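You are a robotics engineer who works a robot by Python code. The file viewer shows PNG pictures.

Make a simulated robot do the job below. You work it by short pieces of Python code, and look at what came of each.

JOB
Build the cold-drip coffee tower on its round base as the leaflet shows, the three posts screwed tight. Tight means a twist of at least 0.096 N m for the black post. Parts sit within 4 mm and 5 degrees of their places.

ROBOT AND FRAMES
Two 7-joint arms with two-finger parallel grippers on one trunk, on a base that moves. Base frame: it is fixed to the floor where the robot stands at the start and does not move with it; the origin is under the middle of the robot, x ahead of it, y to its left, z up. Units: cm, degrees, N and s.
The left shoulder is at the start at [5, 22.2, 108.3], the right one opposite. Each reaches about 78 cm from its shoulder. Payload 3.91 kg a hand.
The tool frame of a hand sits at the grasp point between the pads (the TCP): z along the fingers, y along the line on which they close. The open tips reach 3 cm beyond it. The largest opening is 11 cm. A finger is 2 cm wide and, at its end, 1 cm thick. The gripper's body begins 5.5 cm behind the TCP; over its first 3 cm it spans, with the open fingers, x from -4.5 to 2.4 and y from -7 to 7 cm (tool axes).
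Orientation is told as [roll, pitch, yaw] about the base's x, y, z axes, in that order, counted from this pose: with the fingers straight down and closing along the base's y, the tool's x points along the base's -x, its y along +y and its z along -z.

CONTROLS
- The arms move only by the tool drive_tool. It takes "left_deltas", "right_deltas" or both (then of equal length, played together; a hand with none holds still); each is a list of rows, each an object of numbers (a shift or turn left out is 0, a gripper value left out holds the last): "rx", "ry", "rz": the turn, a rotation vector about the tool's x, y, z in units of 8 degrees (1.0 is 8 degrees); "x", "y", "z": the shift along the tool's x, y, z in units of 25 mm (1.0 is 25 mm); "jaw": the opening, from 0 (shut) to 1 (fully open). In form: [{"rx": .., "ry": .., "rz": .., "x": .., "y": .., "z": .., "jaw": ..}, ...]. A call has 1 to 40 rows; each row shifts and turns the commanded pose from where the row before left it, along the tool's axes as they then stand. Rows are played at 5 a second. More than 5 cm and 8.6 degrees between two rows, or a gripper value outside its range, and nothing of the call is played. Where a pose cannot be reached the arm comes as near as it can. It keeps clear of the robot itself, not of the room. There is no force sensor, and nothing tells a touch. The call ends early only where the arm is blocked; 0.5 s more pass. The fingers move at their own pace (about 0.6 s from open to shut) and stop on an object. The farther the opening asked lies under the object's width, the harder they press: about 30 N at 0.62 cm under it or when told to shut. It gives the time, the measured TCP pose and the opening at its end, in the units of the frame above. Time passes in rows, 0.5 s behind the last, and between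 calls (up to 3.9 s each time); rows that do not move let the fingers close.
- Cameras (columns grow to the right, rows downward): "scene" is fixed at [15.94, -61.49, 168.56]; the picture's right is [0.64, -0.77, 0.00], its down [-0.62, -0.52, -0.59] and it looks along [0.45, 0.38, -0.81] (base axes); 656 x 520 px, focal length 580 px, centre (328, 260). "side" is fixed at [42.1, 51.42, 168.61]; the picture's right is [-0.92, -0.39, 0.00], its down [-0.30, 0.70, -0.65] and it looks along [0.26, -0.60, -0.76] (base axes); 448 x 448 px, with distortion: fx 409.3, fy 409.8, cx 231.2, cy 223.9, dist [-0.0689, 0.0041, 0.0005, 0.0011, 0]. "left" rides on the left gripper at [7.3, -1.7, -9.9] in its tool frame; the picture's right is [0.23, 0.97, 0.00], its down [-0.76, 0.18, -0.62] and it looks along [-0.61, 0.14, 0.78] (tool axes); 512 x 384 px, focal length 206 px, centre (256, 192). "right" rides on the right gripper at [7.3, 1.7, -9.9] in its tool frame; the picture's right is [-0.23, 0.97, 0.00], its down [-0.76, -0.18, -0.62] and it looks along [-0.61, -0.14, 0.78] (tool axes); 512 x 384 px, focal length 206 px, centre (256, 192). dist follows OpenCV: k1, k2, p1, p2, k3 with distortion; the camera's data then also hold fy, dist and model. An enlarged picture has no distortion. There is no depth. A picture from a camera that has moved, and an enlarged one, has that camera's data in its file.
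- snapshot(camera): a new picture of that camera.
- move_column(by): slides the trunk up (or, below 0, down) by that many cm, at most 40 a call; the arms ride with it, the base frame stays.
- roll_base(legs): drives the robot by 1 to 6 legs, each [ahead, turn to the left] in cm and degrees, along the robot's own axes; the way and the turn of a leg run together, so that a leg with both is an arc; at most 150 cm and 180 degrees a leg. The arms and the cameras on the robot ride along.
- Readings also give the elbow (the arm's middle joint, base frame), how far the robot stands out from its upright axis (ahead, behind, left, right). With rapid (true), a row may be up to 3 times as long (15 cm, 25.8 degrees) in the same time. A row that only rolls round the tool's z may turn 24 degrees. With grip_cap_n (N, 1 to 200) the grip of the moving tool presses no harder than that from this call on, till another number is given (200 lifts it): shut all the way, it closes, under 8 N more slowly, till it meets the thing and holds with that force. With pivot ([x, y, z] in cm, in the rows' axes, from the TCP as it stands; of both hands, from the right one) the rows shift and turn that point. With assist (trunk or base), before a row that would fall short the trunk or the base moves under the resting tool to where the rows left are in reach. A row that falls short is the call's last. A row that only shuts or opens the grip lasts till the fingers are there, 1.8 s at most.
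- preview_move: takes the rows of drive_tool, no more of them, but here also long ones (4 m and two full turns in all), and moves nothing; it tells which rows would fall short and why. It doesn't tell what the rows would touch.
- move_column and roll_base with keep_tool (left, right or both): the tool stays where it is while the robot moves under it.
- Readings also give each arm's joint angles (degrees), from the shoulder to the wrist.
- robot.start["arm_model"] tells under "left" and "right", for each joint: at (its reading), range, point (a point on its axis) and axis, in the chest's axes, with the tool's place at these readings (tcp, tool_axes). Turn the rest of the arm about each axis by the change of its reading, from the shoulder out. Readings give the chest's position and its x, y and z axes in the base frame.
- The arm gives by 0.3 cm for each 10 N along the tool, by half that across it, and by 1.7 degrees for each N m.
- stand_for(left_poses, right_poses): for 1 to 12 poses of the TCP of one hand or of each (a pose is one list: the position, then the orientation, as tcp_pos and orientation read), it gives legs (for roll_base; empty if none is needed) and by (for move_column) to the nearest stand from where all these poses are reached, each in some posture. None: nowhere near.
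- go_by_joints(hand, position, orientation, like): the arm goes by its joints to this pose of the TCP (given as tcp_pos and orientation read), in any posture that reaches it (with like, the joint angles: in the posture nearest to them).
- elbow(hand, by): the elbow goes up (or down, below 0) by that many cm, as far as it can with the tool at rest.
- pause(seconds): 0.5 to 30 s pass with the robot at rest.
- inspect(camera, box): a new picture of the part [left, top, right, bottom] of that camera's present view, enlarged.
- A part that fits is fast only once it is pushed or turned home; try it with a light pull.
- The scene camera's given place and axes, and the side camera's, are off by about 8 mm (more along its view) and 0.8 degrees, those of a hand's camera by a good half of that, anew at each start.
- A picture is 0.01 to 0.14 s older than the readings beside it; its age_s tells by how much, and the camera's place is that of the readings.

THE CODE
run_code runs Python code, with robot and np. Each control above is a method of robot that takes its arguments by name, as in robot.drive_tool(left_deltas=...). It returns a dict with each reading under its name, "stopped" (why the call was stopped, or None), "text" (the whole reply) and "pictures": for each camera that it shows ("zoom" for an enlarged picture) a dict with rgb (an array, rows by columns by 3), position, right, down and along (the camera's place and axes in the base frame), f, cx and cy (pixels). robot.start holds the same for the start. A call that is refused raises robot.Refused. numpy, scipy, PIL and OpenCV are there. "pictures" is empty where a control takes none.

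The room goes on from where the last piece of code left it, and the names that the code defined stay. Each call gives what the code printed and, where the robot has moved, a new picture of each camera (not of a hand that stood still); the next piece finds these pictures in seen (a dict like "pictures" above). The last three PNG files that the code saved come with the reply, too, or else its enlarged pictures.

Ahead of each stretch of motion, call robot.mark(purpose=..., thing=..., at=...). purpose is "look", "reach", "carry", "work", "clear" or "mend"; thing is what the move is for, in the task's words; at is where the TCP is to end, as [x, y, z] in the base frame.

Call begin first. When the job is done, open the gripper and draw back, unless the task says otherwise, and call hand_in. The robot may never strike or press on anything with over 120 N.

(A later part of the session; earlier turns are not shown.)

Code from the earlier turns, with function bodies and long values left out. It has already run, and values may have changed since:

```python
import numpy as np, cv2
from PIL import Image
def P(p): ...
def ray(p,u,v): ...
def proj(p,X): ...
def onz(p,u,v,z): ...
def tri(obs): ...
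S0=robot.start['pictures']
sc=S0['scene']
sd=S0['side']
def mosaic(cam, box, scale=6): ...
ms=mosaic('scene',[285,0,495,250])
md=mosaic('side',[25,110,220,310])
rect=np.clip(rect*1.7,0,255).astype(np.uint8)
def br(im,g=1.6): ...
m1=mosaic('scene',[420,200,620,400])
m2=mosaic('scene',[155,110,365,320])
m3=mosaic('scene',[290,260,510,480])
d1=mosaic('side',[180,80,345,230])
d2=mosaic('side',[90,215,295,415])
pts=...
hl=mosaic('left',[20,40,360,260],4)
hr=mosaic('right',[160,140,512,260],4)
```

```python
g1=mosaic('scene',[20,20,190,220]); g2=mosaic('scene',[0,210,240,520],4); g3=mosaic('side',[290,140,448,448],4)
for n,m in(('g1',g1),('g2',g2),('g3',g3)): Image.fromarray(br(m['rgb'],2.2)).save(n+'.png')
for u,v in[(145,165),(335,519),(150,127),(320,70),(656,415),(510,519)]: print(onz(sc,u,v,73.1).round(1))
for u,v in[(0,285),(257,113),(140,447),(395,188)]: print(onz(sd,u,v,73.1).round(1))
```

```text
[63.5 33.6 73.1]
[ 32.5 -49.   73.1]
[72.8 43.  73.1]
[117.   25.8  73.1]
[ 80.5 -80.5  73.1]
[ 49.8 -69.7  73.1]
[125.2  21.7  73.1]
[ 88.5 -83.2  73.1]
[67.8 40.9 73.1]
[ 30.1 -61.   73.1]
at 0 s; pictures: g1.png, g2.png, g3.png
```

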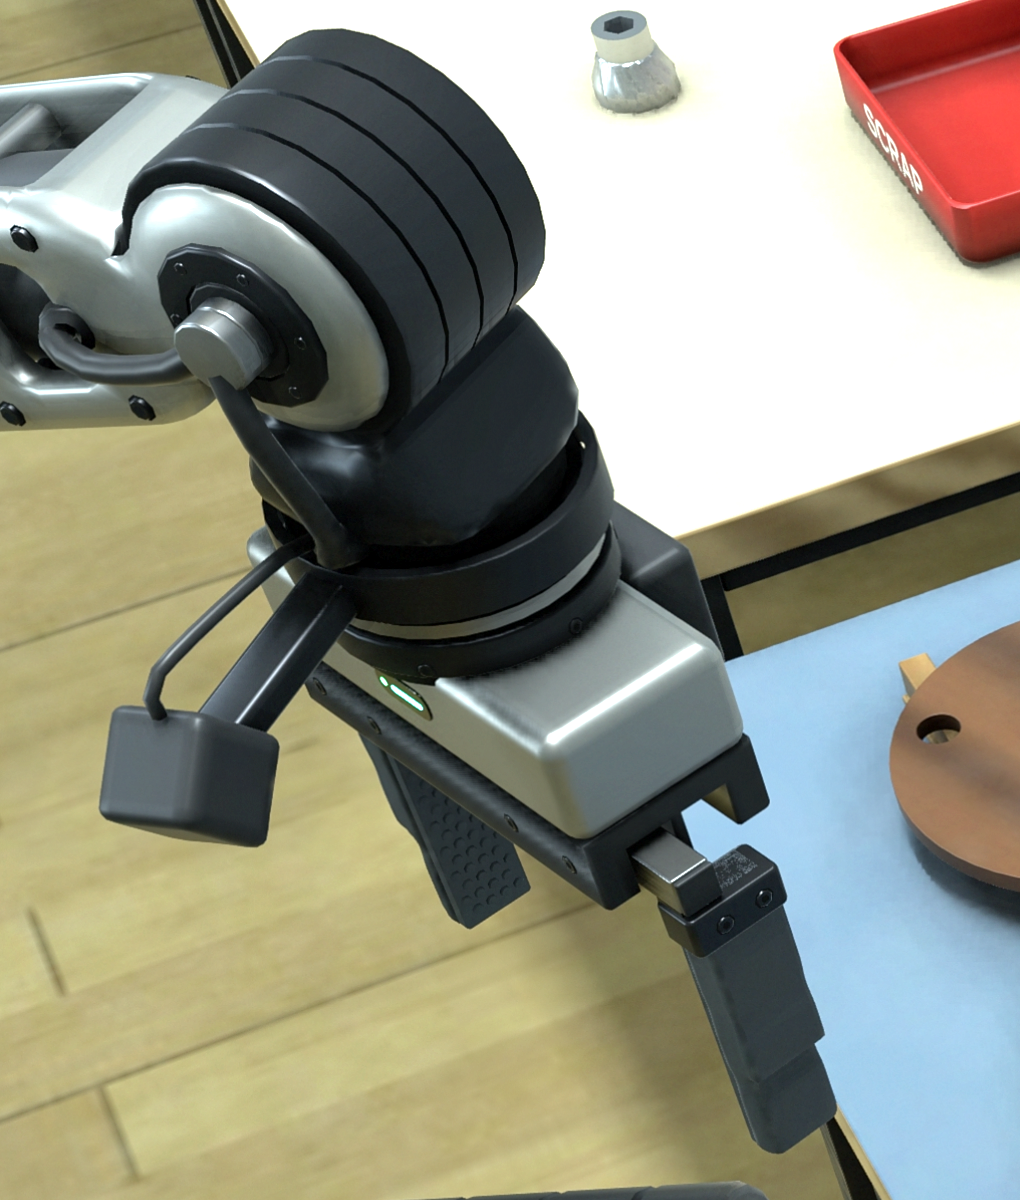

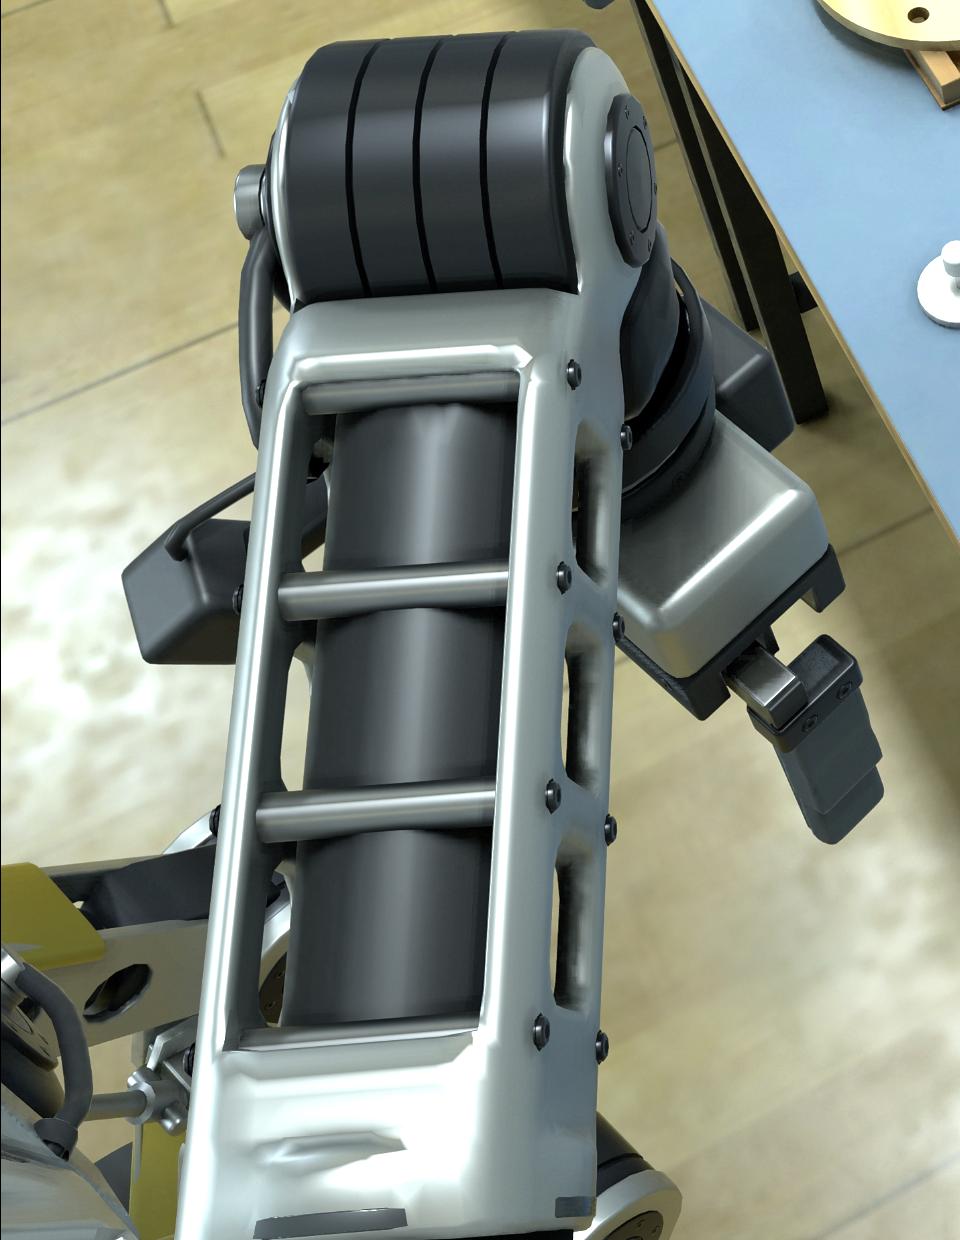

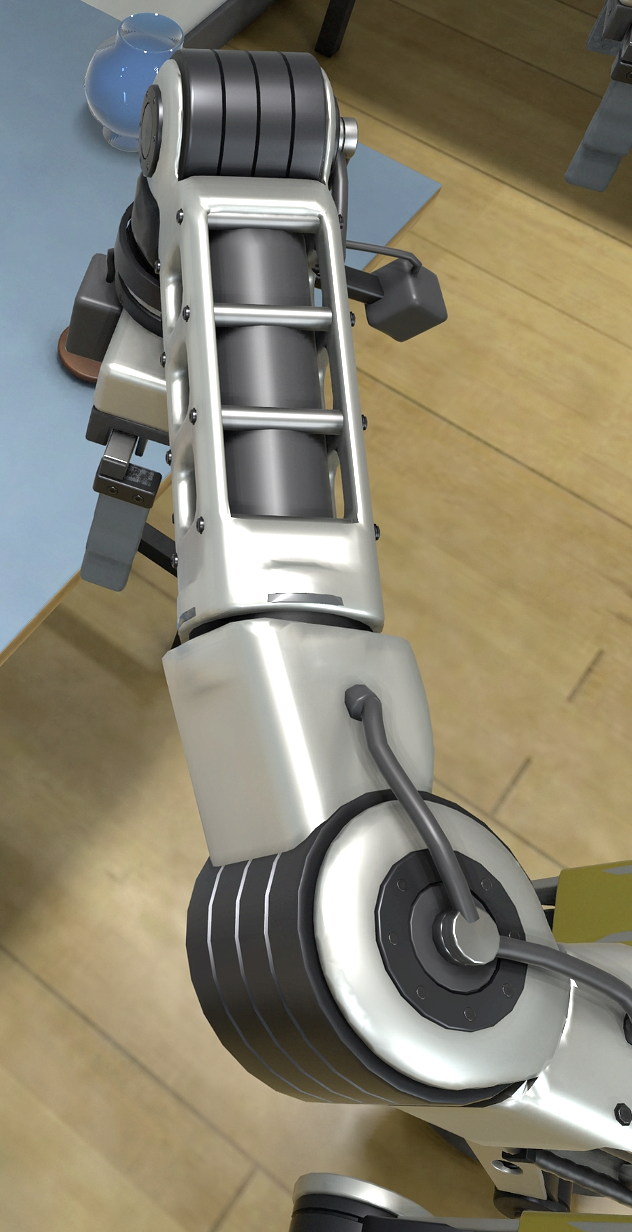

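```python
from scipy.spatial.transform import Rotation as Ro
from scipy.optimize import least_squares
R0=np.diag([-1.,1,-1])
def Rof(o): return Ro.from_euler('xyz',o,degrees=True).as_matrix()@R0
def oof(R): return Ro.from_matrix(R@R0).as_euler('xyz',degrees=True)
def pose(r,h): return np.array(r[h+'_tcp_pos'],float),Rof(r[h+'_orientation'])
def draw(m,segs,col=(255,0,0),im=None,g=2.0):
    if im is None: im=br(m['rgb'],g).copy()
    for s in segs:
        q=proj(m,s)
        if np.abs(q).max()<2e4: cv2.polylines(im,[np.round(q*16).astype(np.int32)],False,col,1,cv2.LINE_AA,4)
    return im
def box(x,y,z):
    c=lambda i,j,k:[x[i],y[j],z[k]]
    return [np.array(s,float) for s in([c(0,0,0),c(1,0,0),c(1,1,0),c(0,1,0),c(0,0,0)],[c(0,0,1),c(1,0,1),c(1,1,1),c(0,1,1),c(0,0,1)],[c(0,0,0),c(0,0,1)],[c(1,0,0),c(1,0,1)],[c(1,1,0),c(1,1,1)],[c(0,1,0),c(0,1,1)])]
def fingers(w): return box([-1,1],[w/2,w/2+1],[-5.5,3])+box([-1,1],[-w/2-1,-w/2],[-5.5,3])
HL=mosaic('left',[20,100,460,330],3); HR=mosaic('right',[60,110,500,330],3)
for h,m in(('left',HL),('right',HR)):
    p,R=pose(robot.start,h)
    im=draw(m,[s@R.T+p for s in fingers(11)+box([-2.4,2.4],[-5.5,5.5],[-6.5,-5.5])],g=3)
    Image.fromarray(im).save(h+'_ov.png')
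    print(h,(m['position']-p)@R,m['right']@R,m['down']@R,m['along']@R)
p,R=pose(robot.start,'left')
Image.fromarray(draw(g1,[s@R.T+p for s in fingers(11)+box([-2.4,2.4],[-5.5,5.5],[-6.5,-5.5])])).save('g1o.png')
print(robot.stand_for(right_poses=[[79.8,-49.6,99,0,0,0],[75.8,-61.1,99,0,0,0],[73,-17,101,0,0,0],[65.9,-8.8,101,0,0,0]])['text'])
print(robot.stand_for(right_poses=[[93.9,-40.4,82,0,0,0],[85.4,-64.5,77,0,0,0],[67,-15,101,0,0,0]])['text'])
```

```text
left [ 7.38 -1.58 -9.83] [ 2.270e-01  9.739e-01 -4.000e-04] [-0.7618  0.1773 -0.6231] [-0.6067  0.1418  0.7822]
right [ 7.40281616  1.6070821  -9.87      ] [-2.26300227e-01  9.74096452e-01 -8.00000000e-04] [-0.76201125 -0.17767031 -0.6228    ] [-0.60674587 -0.14034124  0.7824    ]
legs: [[0.0, -33.7], [27.04, 0.0], [0.0, 63.7]]
by: 0.0
legs: [[0.0, -36.9], [37.5, 0.0], [0.0, 66.9]]
by: -20.0
at 0 s; pictures: scene, side, left_ov.png, right_ov.png, g1o.png
```

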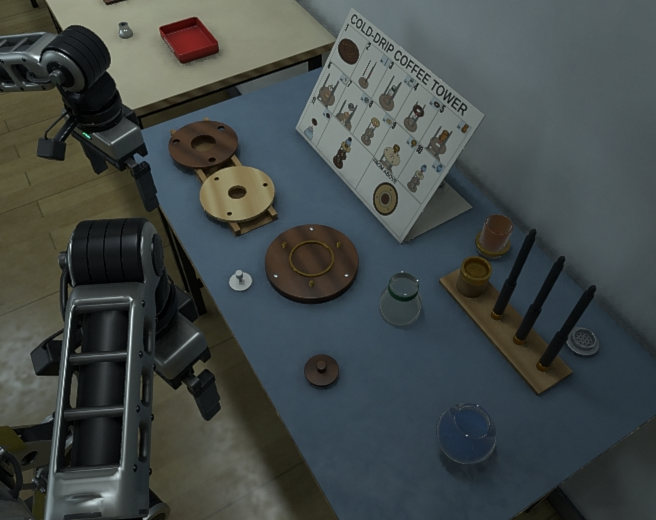

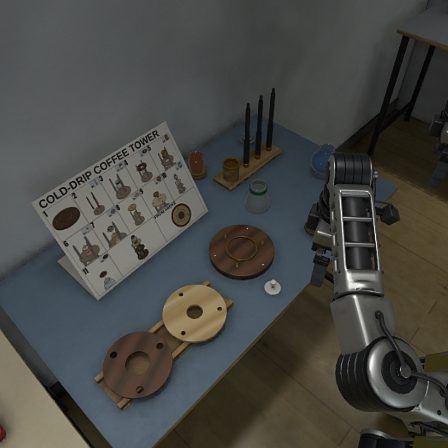

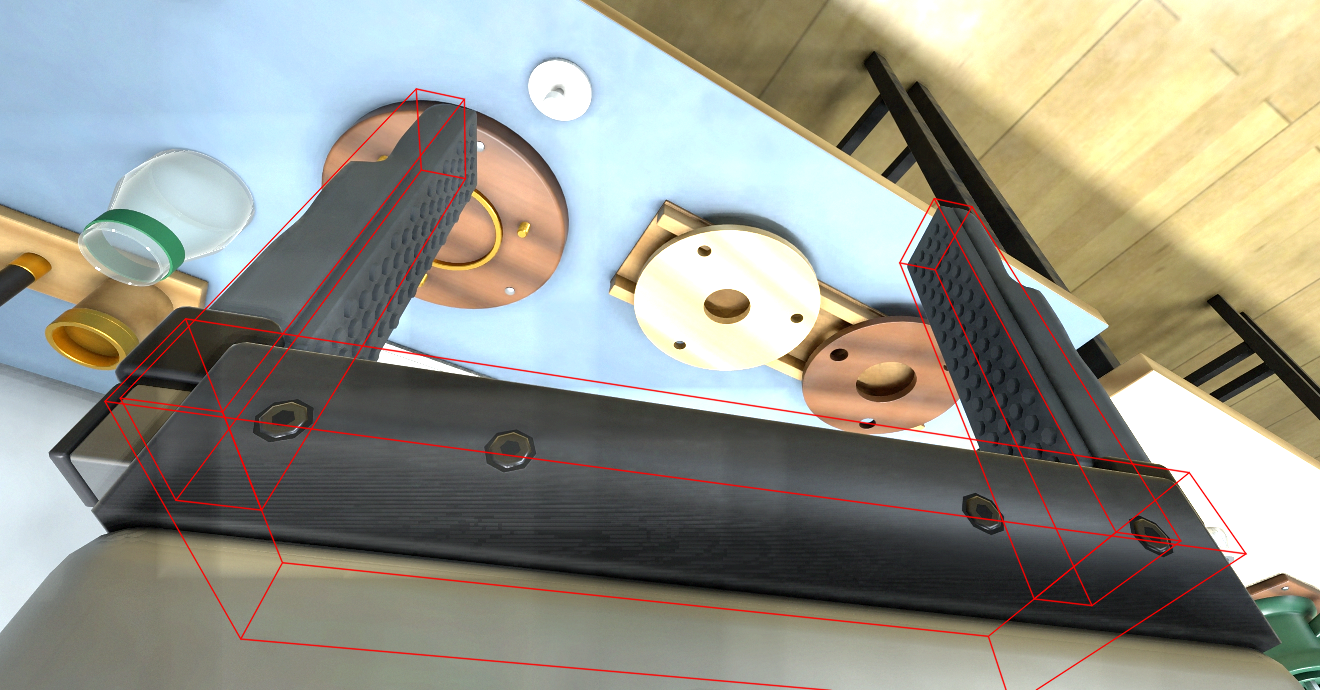

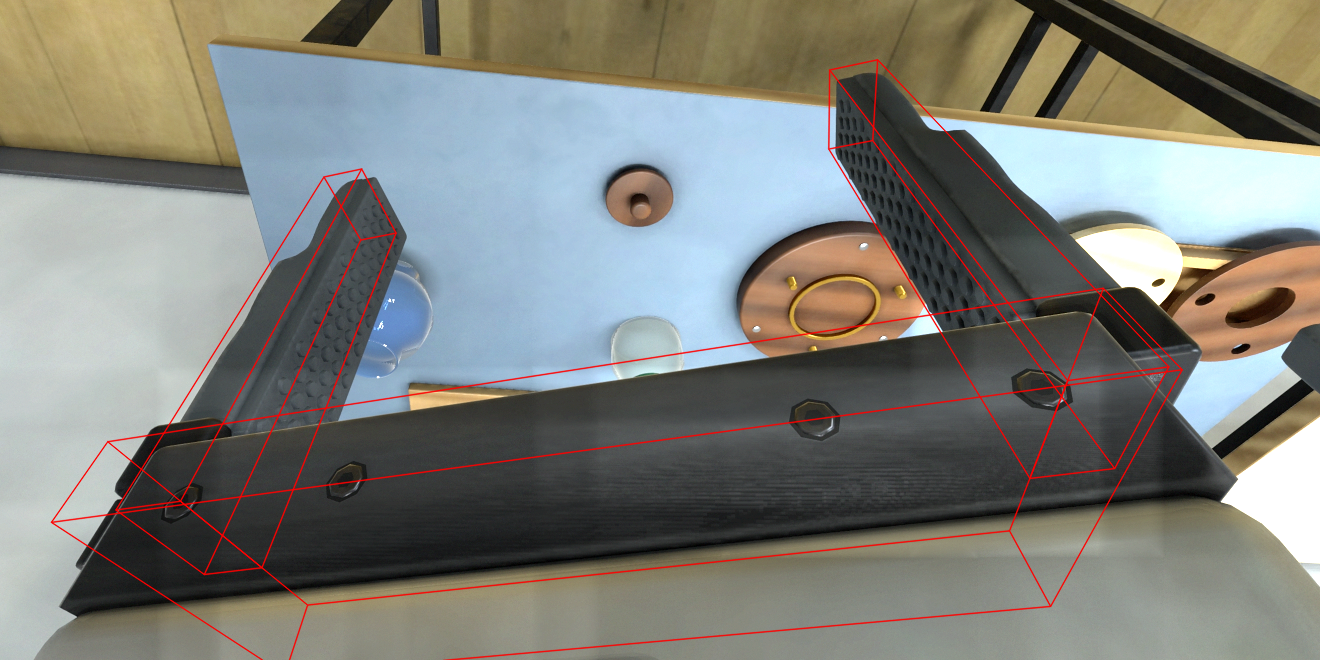

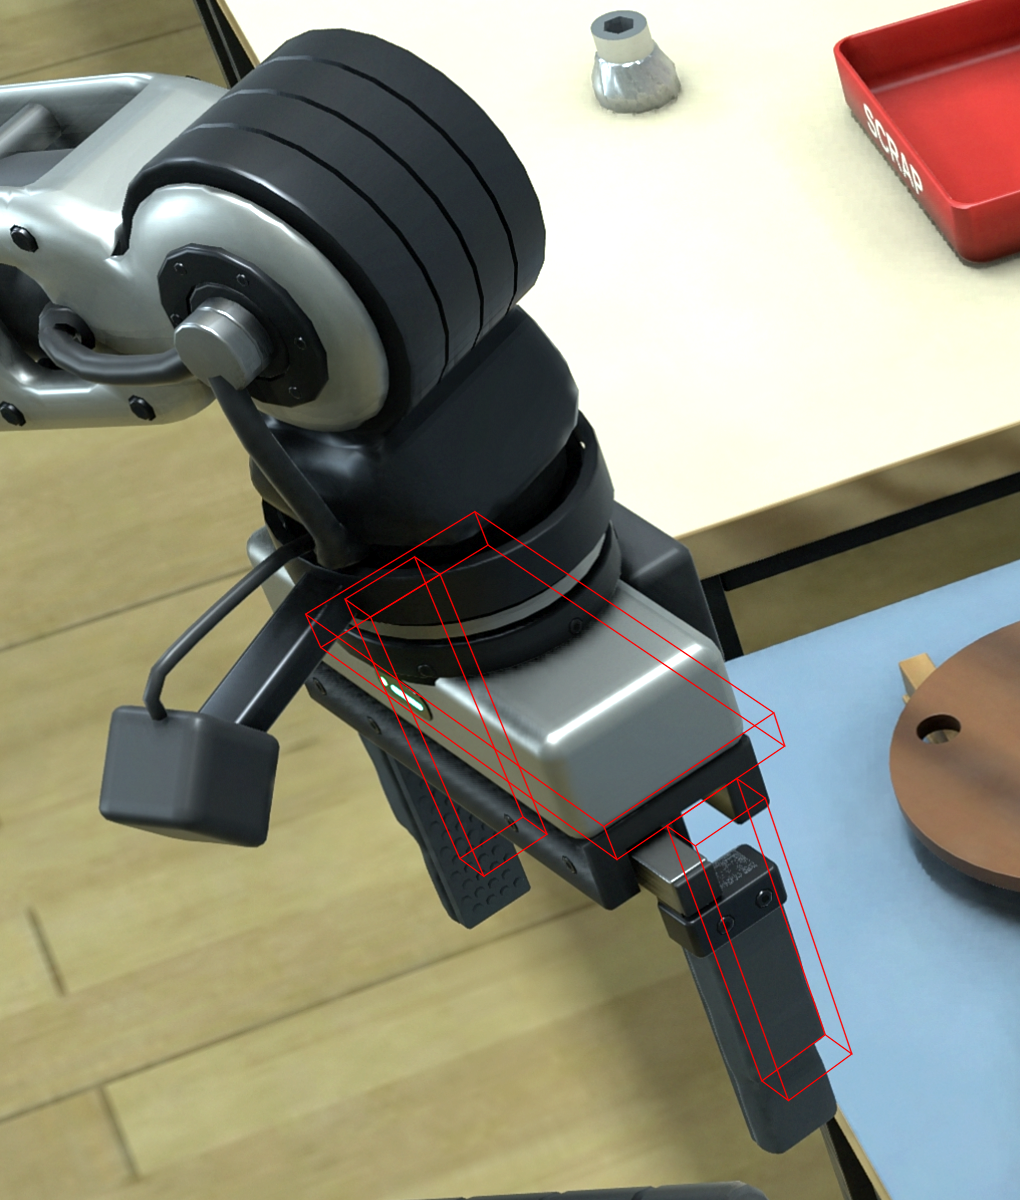

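```python
k1=mosaic('right',[240,0,380,60],6); k2=mosaic('scene',[0,390,180,520],5); k3=mosaic('side',[330,320,448,448],6)
for n,m in(('k1',k1),('k2',k2),('k3',k3)): Image.fromarray(br(m['rgb'],2.5)).save(n+'.png')
for z in (0,10,20,30,40,50,60,70,80): print(z,onz(S0['right'],312,10,z).round(1),onz(sc,67,440,z).round(1),onz(sc,150,510,z).round(1),onz(sd,430,365,z).round(1))
```

```text
0 [19.4 -2.4  0. ] [11.5 34.7  0. ] [14.5  0.9  0. ] [ -9.8 -42.9   0. ]
10 [19.5 -4.5 10. ] [11.8 29.  10. ] [14.6 -2.8 10. ] [ -6.8 -37.3  10. ]
20 [19.5 -6.6 20. ] [12.  23.3 20. ] [14.7 -6.5 20. ] [ -3.7 -31.7  20. ]
30 [19.5 -8.7 30. ] [12.3 17.6 30. ] [ 14.8 -10.2  30. ] [ -0.6 -26.1  30. ]
40 [ 19.6 -10.8  40. ] [12.6 11.8 40. ] [ 14.9 -13.9  40. ] [  2.5 -20.5  40. ]
50 [ 19.6 -12.9  50. ] [12.8  6.1 50. ] [ 15.  -17.6  50. ] [  5.6 -14.9  50. ]
60 [ 19.6 -15.   60. ] [13.1  0.4 60. ] [ 15.  -21.3  60. ] [ 8.6 -9.3 60. ]
70 [ 19.7 -17.1  70. ] [13.4 -5.3 70. ] [ 15.1 -25.   70. ] [11.7 -3.7 70. ]
80 [ 19.7 -19.2  80. ] [ 13.6 -11.   80. ] [ 15.2 -28.7  80. ] [14.8  1.9 80. ]
at 0 s; pictures: k1.png, k2.png, k3.png
```

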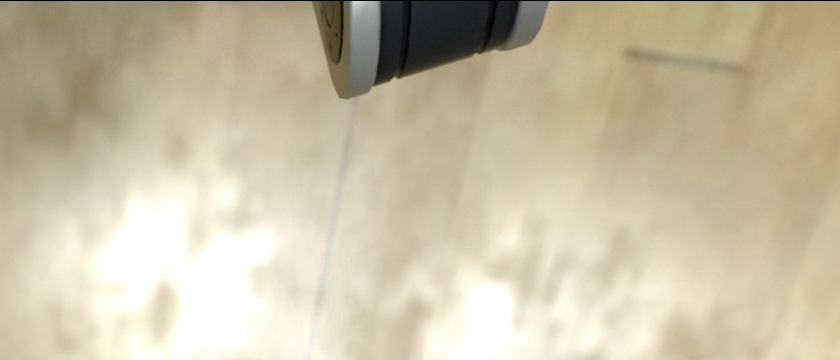

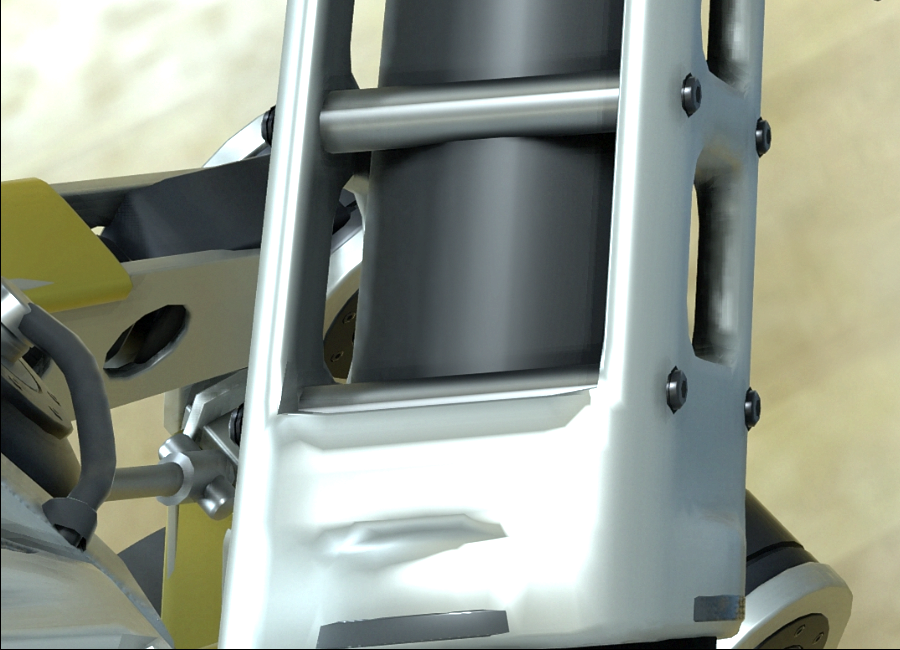

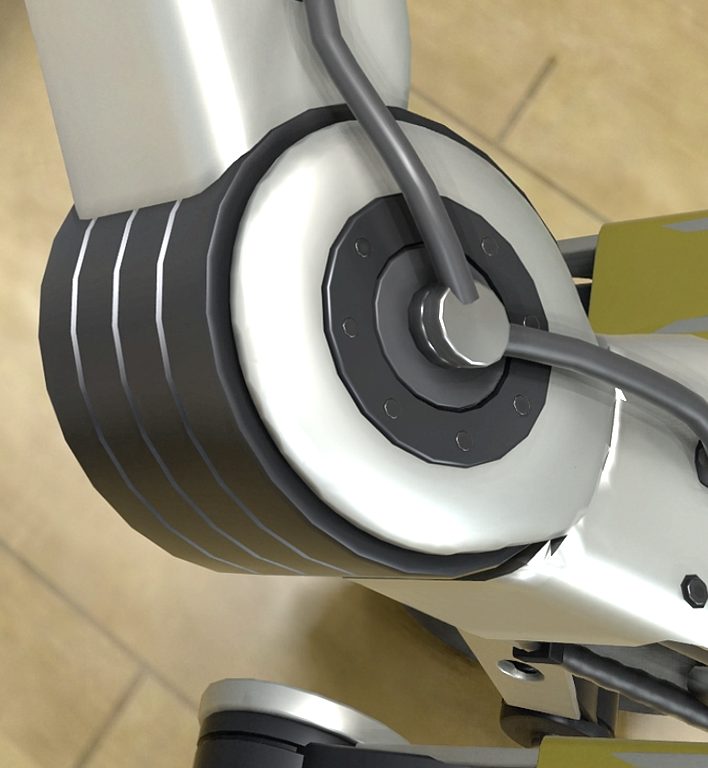

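```python
def crop(m,cx,cy,w,h,s=1,g=2.5):
    l=int(round(cx-w/2));t=int(round(cy-h/2))
    M=np.float32([[s,0,-l*s+(s-1)/2],[0,s,-t*s+(s-1)/2]])
    q=dict(m); q['rgb']=cv2.warpAffine(m['rgb'],M,(int(w*s),int(h*s)),flags=cv2.INTER_CUBIC)
    q['f']=m['f']*s;q['cx']=(m['cx']-l)*s+(s-1)/2;q['cy']=(m['cy']-t)*s+(s-1)/2
    return q
def grid(im,step=50):
    im=im.copy()
    for x in range(0,im.shape[1],step):
        for y in range(0,im.shape[0],step): cv2.circle(im,(x,y),1,(255,255,0),-1)
    for x in range(0,im.shape[1],step*2): cv2.putText(im,str(x),(x+2,10),0,0.35,(255,255,0),1)
    for y in range(0,im.shape[0],step*2): cv2.putText(im,str(y),(2,y+10),0,0.35,(255,255,0),1)
    return im
z=robot.inspect(camera='scene',box=[265,220,374,306])['pictures']['zoom']
print({k:v for k,v in z.items() if k!='rgb'})
z=robot.inspect(camera='left',box=[130,110,215,174])['pictures']['zoom']
print({k:v for k,v in z.items() if k!='rgb'})
FL=mosaic('left',[135,120,385,215],6); FR=mosaic('right',[140,120,390,215],6)
ims=[]
for h,m in(('left',FL),('right',FR)):
    p,R=pose(robot.start,h)
    ims.append(grid(draw(m,[s@R.T+p for s in fingers(11)],g=3)))
Image.fromarray(np.vstack(ims)).save('f.png')
```

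```text
{'position': array([ 15.94, -61.49, 168.56]), 'right': array([ 0.6413, -0.7673,  0.    ]), 'down': array([-0.6184, -0.5168, -0.5921]), 'along': array([ 0.4543,  0.3797, -0.8059]), 'f': 3492.6, 'cx': 379.2, 'cy': 241.9, 'age_s': 0.104}
{'position': array([ 36.65,  -0.28, 117.95]), 'right': array([-2.270e-01,  9.739e-01,  4.000e-04]), 'down': array([0.7618, 0.1773, 0.6231]), 'along': array([ 0.6067,  0.1418, -0.7822]), 'f': 1236.6, 'cx': 757.0, 'cy': 492.0, 'age_s': 0.081}
at 0 s; pictures: f.png
```

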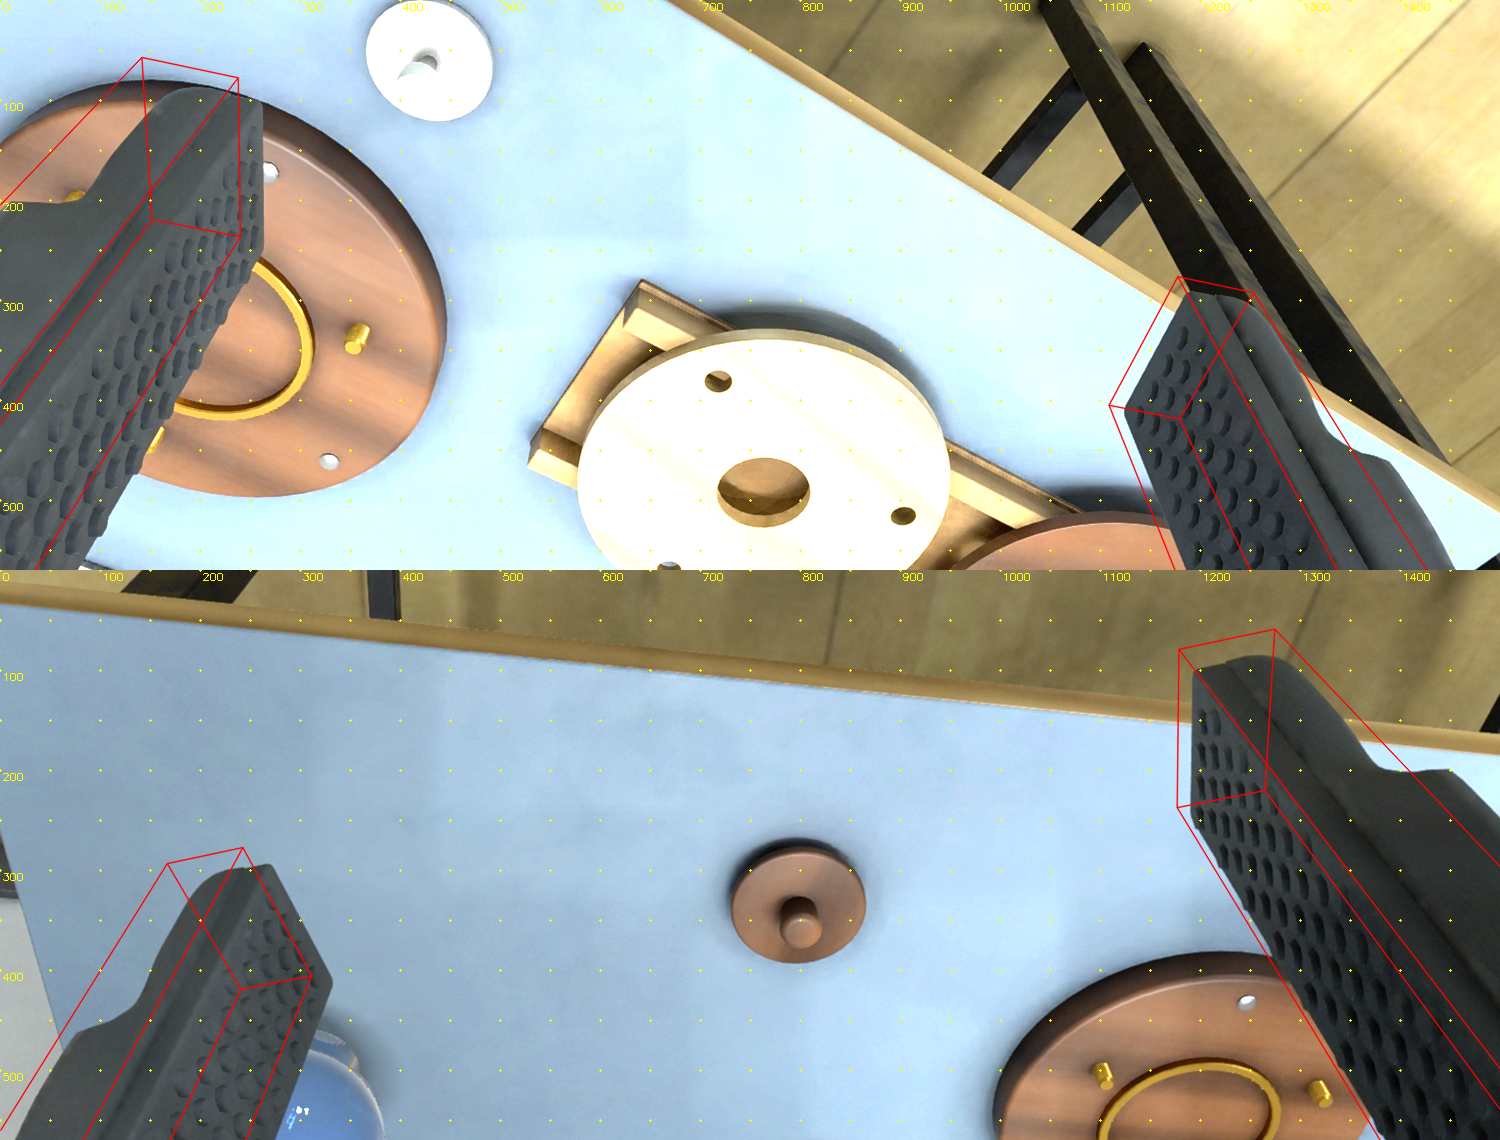

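```python
CAM0={'left':None,'right':None}
def nominal(h):
    s=-1 if h=='left' else 1
    t=np.array([7.35,1.65*s,-9.87]); A=np.array([[-0.227*s,0.9739,0],[-0.762,-0.1775*s,-0.6229],[-0.6067,-0.1413*s,0.7823]]).T
    U,_,Vt=np.linalg.svd(A); return t,U@Vt
def tag(m,cam,r=None):
    m['cam']=cam
    if r is not None: m['rd']={k:r[k] for k in r if k.endswith(('_tcp_pos','_orientation','_width'))}; m['vid']=round(r['time_s'],2)
    return m
for m in(m1,m2,m3,g1,g2,ms,sc,k2): tag(m,'scene',robot.start)
for m in(d1,d2,g3,md,sd): tag(m,'side',robot.start)
for m in(hl,HL,FL,S0['left']): tag(m,'left',robot.start)
for m in(hr,HR,FR,S0['right']): tag(m,'right',robot.start)
OBS=[]  # (picture,name,u,v,sigma px)
def add(m,d,s=1.5):
    for k,(u,v) in d.items(): OBS.append(({a:b for a,b in m.items() if a!='rgb'},k,u,v,s))
for k,v in pts.items():
    for m,u,w in v: add(m,{k:(u,w)},1.5 if k[0] in 'swLDp' and k!='sieve' else 3)
add(hl,{'sA':(696,550),'w1':(680,628),'w2':(640,434),'L1':(1062,664),'L2':(906,700),'L3':(939,574),'D2':(1156,804),'D3':(1118,712),'filt':(736,382),'tabA':(888,508),'lidk':(176,161)},1.2)
add(hr,{'sA':(802,272),'sC':(658,261),'w2':(751,208),'w3':(608,318),'L1':(1144,257),'D1':(1383,243),'D2':(1254,345),'D3':(1207,279),'lidk':(454,160)},1.2)
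add(m3,{'lidk':(190,631)},2)
add(FL,{'T:left:tip:1:-1':(262,100),'T:left:tip:-1:-1':(264,248),'T:left:tip:1:1':(1184,291),'T:left:tip:-1:1':(1125,411)},3)
add(FR,{'T:right:tip:1:-1':(269,295),'T:right:tip:-1:-1':(332,412),'T:right:tip:1:1':(1193,98),'T:right:tip:-1:1':(1192,250)},3)
add(HL,{'T:left:so:1:-1':(284,419),'T:left:si:1:-1':(511,450),'T:left:si:1:1':(983,513),'T:left:so:1:1':(1151,535)},2.5)
add(HR,{'T:right:so:1:-1':(182,503),'T:right:si:1:-1':(347,481),'T:right:si:1:1':(814,419),'T:right:so:1:1':(1042,388)},2.5)
add(g1,{'T:left:so:1:1':(317,685),'T:left:si:1:1':(373,724),'T:left:si:1:-1':(511,822),'T:left:so:1:-1':(569,862),'T:left:tip:1:1':(470,927),'T:left:tip:-1:1':(529,890),'T:left:fs:1:-1':(727,924),'T:left:fs:-1:-1':(765,898)},2.5)
add(g2,{'T:right:fs:1:-1':(811,722),'T:right:fs:-1:-1':(845,690)},2)
add(g3,{'T:left:fs:-1:1':(113,489),'T:left:fs:1:1':(139,497)},2)
TP0={'tip':([0.95,0,3.0],[0.1,0.04,0.08],True),'so':([2.4,4,-6.5],[0.3,1,1],False),'si':([2.4,2,-6.5],[0.3,1,1],False),'fs':([0.6,1.4,-4.5],[0.5,0.5,1],True)}
LEVEL=[['sA','sB','sC'],['w1','w2','w3'],['L1','L2','L3'],['D1','D2','D3'],['p1','p2','p3']]
CAL={c:np.zeros(6) for c in('scene','side','left','right')}; VN={}; WP={}; TP={k:np.array(v[0],float) for k,v in TP0.items()}
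def handpose(m,h,VN_=None):
    p,R=pose(m['rd'],h); n=(VN if VN_ is None else VN_).get((h,m['vid']))
    if n is not None: p=p+n[:3]; R=Ro.from_rotvec(np.radians(n[3:])).as_matrix()@R
    return p,R
def cal(m,C=None,VN_=None):
    c=m['cam']; e=(CAL if C is None else C)[c]; q=dict(m); dR=Ro.from_rotvec(np.radians(e[3:])).as_matrix()
    if c in('scene','side'):
        A=np.array([S0[c][k] for k in('right','down','along')]).T; U,_,Vt=np.linalg.svd(A); A=U@Vt@dR; t=np.array(S0[c]['position'])+e[:3]
    else:
        t0,A0=nominal(c); p,R=handpose(m,c,VN_); t=p+R@(t0+e[:3]); A=R@A0@dR
    q['position']=t;q['right'],q['down'],q['along']=A.T
    return q
def BA(verbose=True):
    names=sorted({o[1] for o in OBS if not o[1].startswith('T:')})
    for n in names:
        if n not in WP: WP[n]=tri([(cal(o[0]),o[2],o[3]) for o in OBS if o[1]==n])[0]
    views=sorted({(o[0]['cam'],o[0]['vid']) for o in OBS if o[0]['cam'] in('left','right')}|{(o[1].split(':')[1],o[0]['vid']) for o in OBS if o[1].startswith('T:')})
    cams=list(CAL); tps=list(TP)
    x0=np.concatenate([CAL[c] for c in cams]+[VN.get(v,np.zeros(6)) for v in views]+[WP[n] for n in names]+[TP[k] for k in tps])
    def un(x):
        i=0;C={};V={};Wp={};T={}
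        for c in cams:C[c]=x[i:i+6];i+=6
        for v in views:V[v]=x[i:i+6];i+=6
        for n in names:Wp[n]=x[i:i+3];i+=3
        for k in tps:T[k]=x[i:i+3];i+=3
        return C,V,Wp,T
    def res(x):
        C,V,Wp,T=un(x);r=[];cache={};hc={}
        for m,n,u,v,s in OBS:
            key=(m['cam'],m['vid'] if m['cam'] in('left','right') else 0)
            if key not in cache: cache[key]=cal(m,C,V)
            q=cache[key]
            if n.startswith('T:'):
                _,h,k,sx,sy=n.split(':')
                if (h,m['vid']) not in hc: hc[(h,m['vid'])]=handpose(m,h,V)
                p,R=hc[(h,m['vid'])]
                X=T[k]+([0,m['rd'][h+'_width']/2,0] if TP0[k][2] else 0); X=p+R@(X*[int(sx),int(sy),1])
            else: X=Wp[n]
            D=X-q['position'];z=D@q['along']
            r+= [(m['cx']+m['f']*(D@q['right'])/z-u)/s,(m['cy']+m['f']*(D@q['down'])/z-v)/s]
        for c in cams: r+=list(C[c]/(np.array([.7]*3+[.6]*3) if c in('scene','side') else np.array([.3]*3+[.35]*3)))
        for v in views: r+=list(V[v]/np.array([.05]*3+[.07]*3))
        for k in tps: r+=list((T[k]-TP0[k][0])/TP0[k][1])
        for g in LEVEL:
            g=[n for n in g if n in Wp]; r+=[(Wp[n][2]-Wp[g[0]][2])/0.02 for n in g[1:]]
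        return np.array(r)
    s=least_squares(res,x0,loss='soft_l1',f_scale=2.0,x_scale=0.1,max_nfev=40)
    C,V,Wp,T=un(s.x);CAL.update(C);VN.update(V);WP.update(Wp);TP.update(T)
    cov=np.linalg.pinv(s.jac.T@s.jac);Cs,_,Ws,_=un(np.sqrt(np.diag(cov)))
    if verbose:
        r=s.fun[:2*len(OBS)].reshape(-1,2);print('rms',np.sqrt((r**2).mean()).round(2),[(o[0]['cam'],o[0]['vid'],o[1],(e*o[4]).round(1)) for o,e in zip(OBS,r) if np.abs(e).max()>2.5])
        for c in cams:print(c,C[c].round(2),Cs[c].round(2))
        print({k:v.round(2) for k,v in T.items()})
    return Ws
Ws=BA()
for n in WP: print(n,WP[n].round(2),Ws[n].round(2))
```

```text
rms 0.38 []
scene [ 0.46  0.69 -0.78  0.83  0.15  0.1 ] [0.16 0.19 0.22 0.12 0.12 0.11]
side [-0.04 -0.3  -0.21  0.33 -0.04 -0.08] [0.22 0.23 0.33 0.14 0.16 0.12]
left [ 0.23 -0.1  -0.06  0.01 -0.29  0.23] [0.05 0.03 0.1  0.15 0.12 0.1 ]
right [ 0.36 -0.12 -0.1  -0.11 -0.27  0.01] [0.05 0.02 0.1  0.15 0.09 0.09]
{'tip': array([0.95, 0.02, 3.  ]), 'so': array([ 2.25,  4.55, -6.3 ]), 'si': array([ 2.24,  2.5 , -6.29]), 'fs': array([ 0.54,  1.82, -4.87])}
D1 [72.53 30.78 78.35] [0.18 0.19 0.24]
D2 [82.32 26.35 78.34] [0.22 0.19 0.24]
D3 [73.56 20.11 78.35] [0.18 0.16 0.24]
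L1 [70.08 14.98 78.37] [0.17 0.14 0.22]
L2 [75.53  5.71 78.37] [0.19 0.12 0.22]
L3 [64.8   5.62 78.37] [0.15 0.11 0.21]
cup [ 93.51 -39.65  82.87] [0.3  0.16 0.3 ]
filt [55.12 -6.89 78.87] [0.14 0.09 0.22]
globe [ 54.87 -56.41  86.24] [0.19 0.16 0.28]
jar [ 69.78 -33.98  84.23] [0.2  0.13 0.26]
lidk [ 50.58 -31.12  78.44] [0.13 0.09 0.19]
p1 [ 79.59 -48.73 100.92] [0.21 0.14 0.19]
p2 [ 77.6  -54.39 100.92] [0.21 0.15 0.19]
p3 [ 75.57 -60.01 100.92] [0.21 0.16 0.19]
rack1 [ 79.77 -36.23  75.49] [0.26 0.15 0.31]
rack2 [ 70.71 -62.08  75.47] [0.27 0.19 0.35]
sA [66.05 -8.52 78.7 ] [0.15 0.09 0.2 ]
sB [ 73.05 -16.62  78.7 ] [0.18 0.1  0.21]
sC [ 62.47 -18.58  78.7 ] [0.15 0.09 0.2 ]
sieve [ 85.05 -63.18  77.18] [0.32 0.2  0.36]
tabA [62.55  1.97 75.69] [0.17 0.11 0.26]
valve [ 81.97 -41.62  82.58] [0.26 0.15 0.29]
w1 [73.1  -9.51 77.58] [0.18 0.1  0.21]
w2 [ 59.82 -11.97  77.58] [0.14 0.08 0.21]
w3 [ 68.58 -22.26  77.58] [0.17 0.1  0.21]
at 0 s; pictures: none, as the robot has not moved
```

```python
from scipy.ndimage import map_coordinates, gaussian_filter
def circ(c,r,n=90,a0=0,a1=360,ax=None):
    a=np.radians(np.linspace(a0,a1,n)); X=np.stack([r*np.cos(a),r*np.sin(a),0*a],1)
    if ax is not None:
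        ax=np.array(ax,float);ax/=np.linalg.norm(ax); X=Ro.align_vectors([ax],[[0,0,1]])[0].apply(X)
    return X+np.array(c,float)
def edges(m,X,rng,pol=0):
    q=proj(m,X); t=np.gradient(q,axis=0); n=np.stack([t[:,1],-t[:,0]],1); n/=np.linalg.norm(n,axis=1)[:,None]+1e-9
    if '_g' not in m: m['_g']=[gaussian_filter(np.sqrt(m['rgb'][...,i].astype(np.float32)),1.0) for i in range(3)]
    s=np.arange(-rng,rng+.01,0.5); pp=q[:,None,:]+s[None,:,None]*n[:,None,:]
    v=np.stack([map_coordinates(g,[pp[...,1],pp[...,0]],order=1,mode='nearest') for g in m['_g']],-1)
    g=np.linalg.norm(np.gradient(v,axis=1),axis=-1)*np.exp(-0.5*(s/(rng*1.2))**2)
    i=g.argmax(1); w=g.max(1); H,W=m['rgb'].shape[:2]
    ok=(i>0)&(i<len(s)-1)&(q[:,0]>2)&(q[:,0]<W-3)&(q[:,1]>2)&(q[:,1]<H-3)&(w>0.03)
    return q+s[i][:,None]*n,n,ok
def fitc(views,c,r,free='xyzr',rngs=(10,6,4,3),ax=None):
    # views: list of (picture[,a0,a1])
    x=np.array(list(c)+[r],float); idx=['xyzr'.index(k) for k in free]
    vs=[(cal(v[0]),)+(tuple(v[1:]) or (0,360)) for v in views]
    for rng in rngs:
        E=[edges(m,circ(x[:3],x[3],120,a,b,ax),rng) for m,a,b in vs]
        def res(y):
            z=x.copy();z[idx]=y
            return np.concatenate([(((proj(m,circ(z[:3],z[3],120,a,b,ax))-e)*n).sum(1))[ok] for (m,a,b),(e,n,ok) in zip(vs,E)])
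        s=least_squares(res,x[idx],loss='cauchy',f_scale=1.0); x[idx]=s.x
    return x.round(3),round(float(np.median(np.abs(s.fun))),2),len(s.fun)
B=(WP['sA']+WP['sB']+WP['sC'])/3
Lc=(WP['L1']+WP['L2']+WP['L3'])/3; Dc=(WP['D1']+WP['D2']+WP['D3'])/3
for nm,c,ks in(('base',B,['sA','sB','sC']),('L',Lc,['L1','L2','L3']),('D',Dc,['D1','D2','D3'])):
    print(nm,c.round(2),[(round(np.linalg.norm((WP[k]-c)[:2]),2),round(np.degrees(np.arctan2(*(WP[k]-c)[1::-1])),1)) for k in ks])
V2=[(m2,),(d2,)]
print('L out',fitc(V2,Lc,7.9)); print('L in',fitc(V2,Lc,2.0)); print('L1',fitc(V2,WP['L1'],0.55,rngs=(4,3)))
print('D out',fitc(V2,Dc,7.9)); print('D in',fitc(V2,Dc,2.8)); print('D1',fitc(V2,WP['D1'],0.85,rngs=(4,3)))
print('ring out',fitc(V2,[B[0],B[1],77.85],4.4,rngs=(5,3))); print('ring in',fitc(V2,[B[0],B[1],77.85],3.95,rngs=(5,3)))
print('base bottom',fitc([(m2,170,270),(d2,70,170)],[B[0],B[1],75.3],9.2,'zr'))
print('L bottom',fitc([(m2,190,260),(d2,80,170)],[Lc[0],Lc[1],77.5],7.9,'z',rngs=(6,3)))
print('D bottom',fitc([(m2,190,280),(d2,100,170)],[Dc[0],Dc[1],77.5],7.9,'z',rngs=(6,3)))
def lathe(m,c,prof,im=None,col=(255,0,0),ax=None):
    a=np.array([0,0,1.]) if ax is None else np.array(ax)/np.linalg.norm(ax)
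    return draw(cal(m),[circ(np.array(c,float)+a*z,r,ax=ax) for r,z in prof],col,im)
TZ=75.3
PR={'post':[(1.05,0),(1.05,1.4),(1.05,10.3),(0.8,10.3),(0.8,22.4),(0.5,22.4),(0.3,24.5)],
'cup':[(2.7,0),(3.25,1.6),(3.25,2.2),(2.7,7.55),(2.45,7.55)],
'valve':[(2.7,0),(2.7,1.8),(2.25,1.8),(2.25,0.3)],
'sieve':[(2.9,0.5),(2.9,0.8),(2.1,0.8),(2.1,1.9),(1.85,1.9)]}
ims=[]
for m in(m1,d1):
    im=None
    for k in('p1','p2','p3'): im=lathe(m,WP[k]-[0,0,24.5],PR['post'],im)
    im=lathe(m,[*WP['cup'][:2],TZ],PR['cup'],im); im=lathe(m,WP['valve']-[0,0,1.8],PR['valve'],im); im=lathe(m,[*WP['sieve'][:2],TZ],PR['sieve'],im)
    Image.fromarray(im).save('o_%s.png'%m['cam'])
```

```text
base [ 67.19 -14.57  78.7 ] [(np.float64(6.16), np.float64(100.6)), (np.float64(6.2), np.float64(-19.3)), (np.float64(6.19), np.float64(-139.6))]
L [70.14  8.77 78.37] [(np.float64(6.2), np.float64(90.5)), (np.float64(6.2), np.float64(-29.6)), (np.float64(6.2), np.float64(-149.5))]
D [76.14 25.75 78.35] [(np.float64(6.19), np.float64(125.6)), (np.float64(6.21), np.float64(5.5)), (np.float64(6.19), np.float64(-114.5))]
L out (array([70.127,  8.756, 78.356,  7.899]), 0.03, 240)
L in (array([70.127,  8.754, 78.359,  2.005]), 0.02, 240)
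L1 (array([70.073, 14.959, 78.356,  0.554]), 0.05, 240)
D out (array([76.153, 25.736, 78.316,  7.885]), 0.49, 240)
D in (array([76.155, 25.745, 78.314,  2.842]), 0.5, 239)
D1 (array([72.537, 30.799, 78.331,  0.841]), 0.47, 236)
ring out (array([ 67.155, -14.607,  77.941,   4.377]), 0.34, 237)
ring in (array([ 67.159, -14.605,  77.935,   3.956]), 0.39, 240)
base bottom (array([ 67.19 , -14.574,  75.538,   9.218]), 0.53, 240)
L bottom (array([70.137,  8.771, 77.553,  7.9  ]), 0.48, 240)
D bottom (array([76.136, 25.748, 77.589,  7.9  ]), 0.49, 240)
at 0 s; pictures: o_scene.png, o_side.png
```

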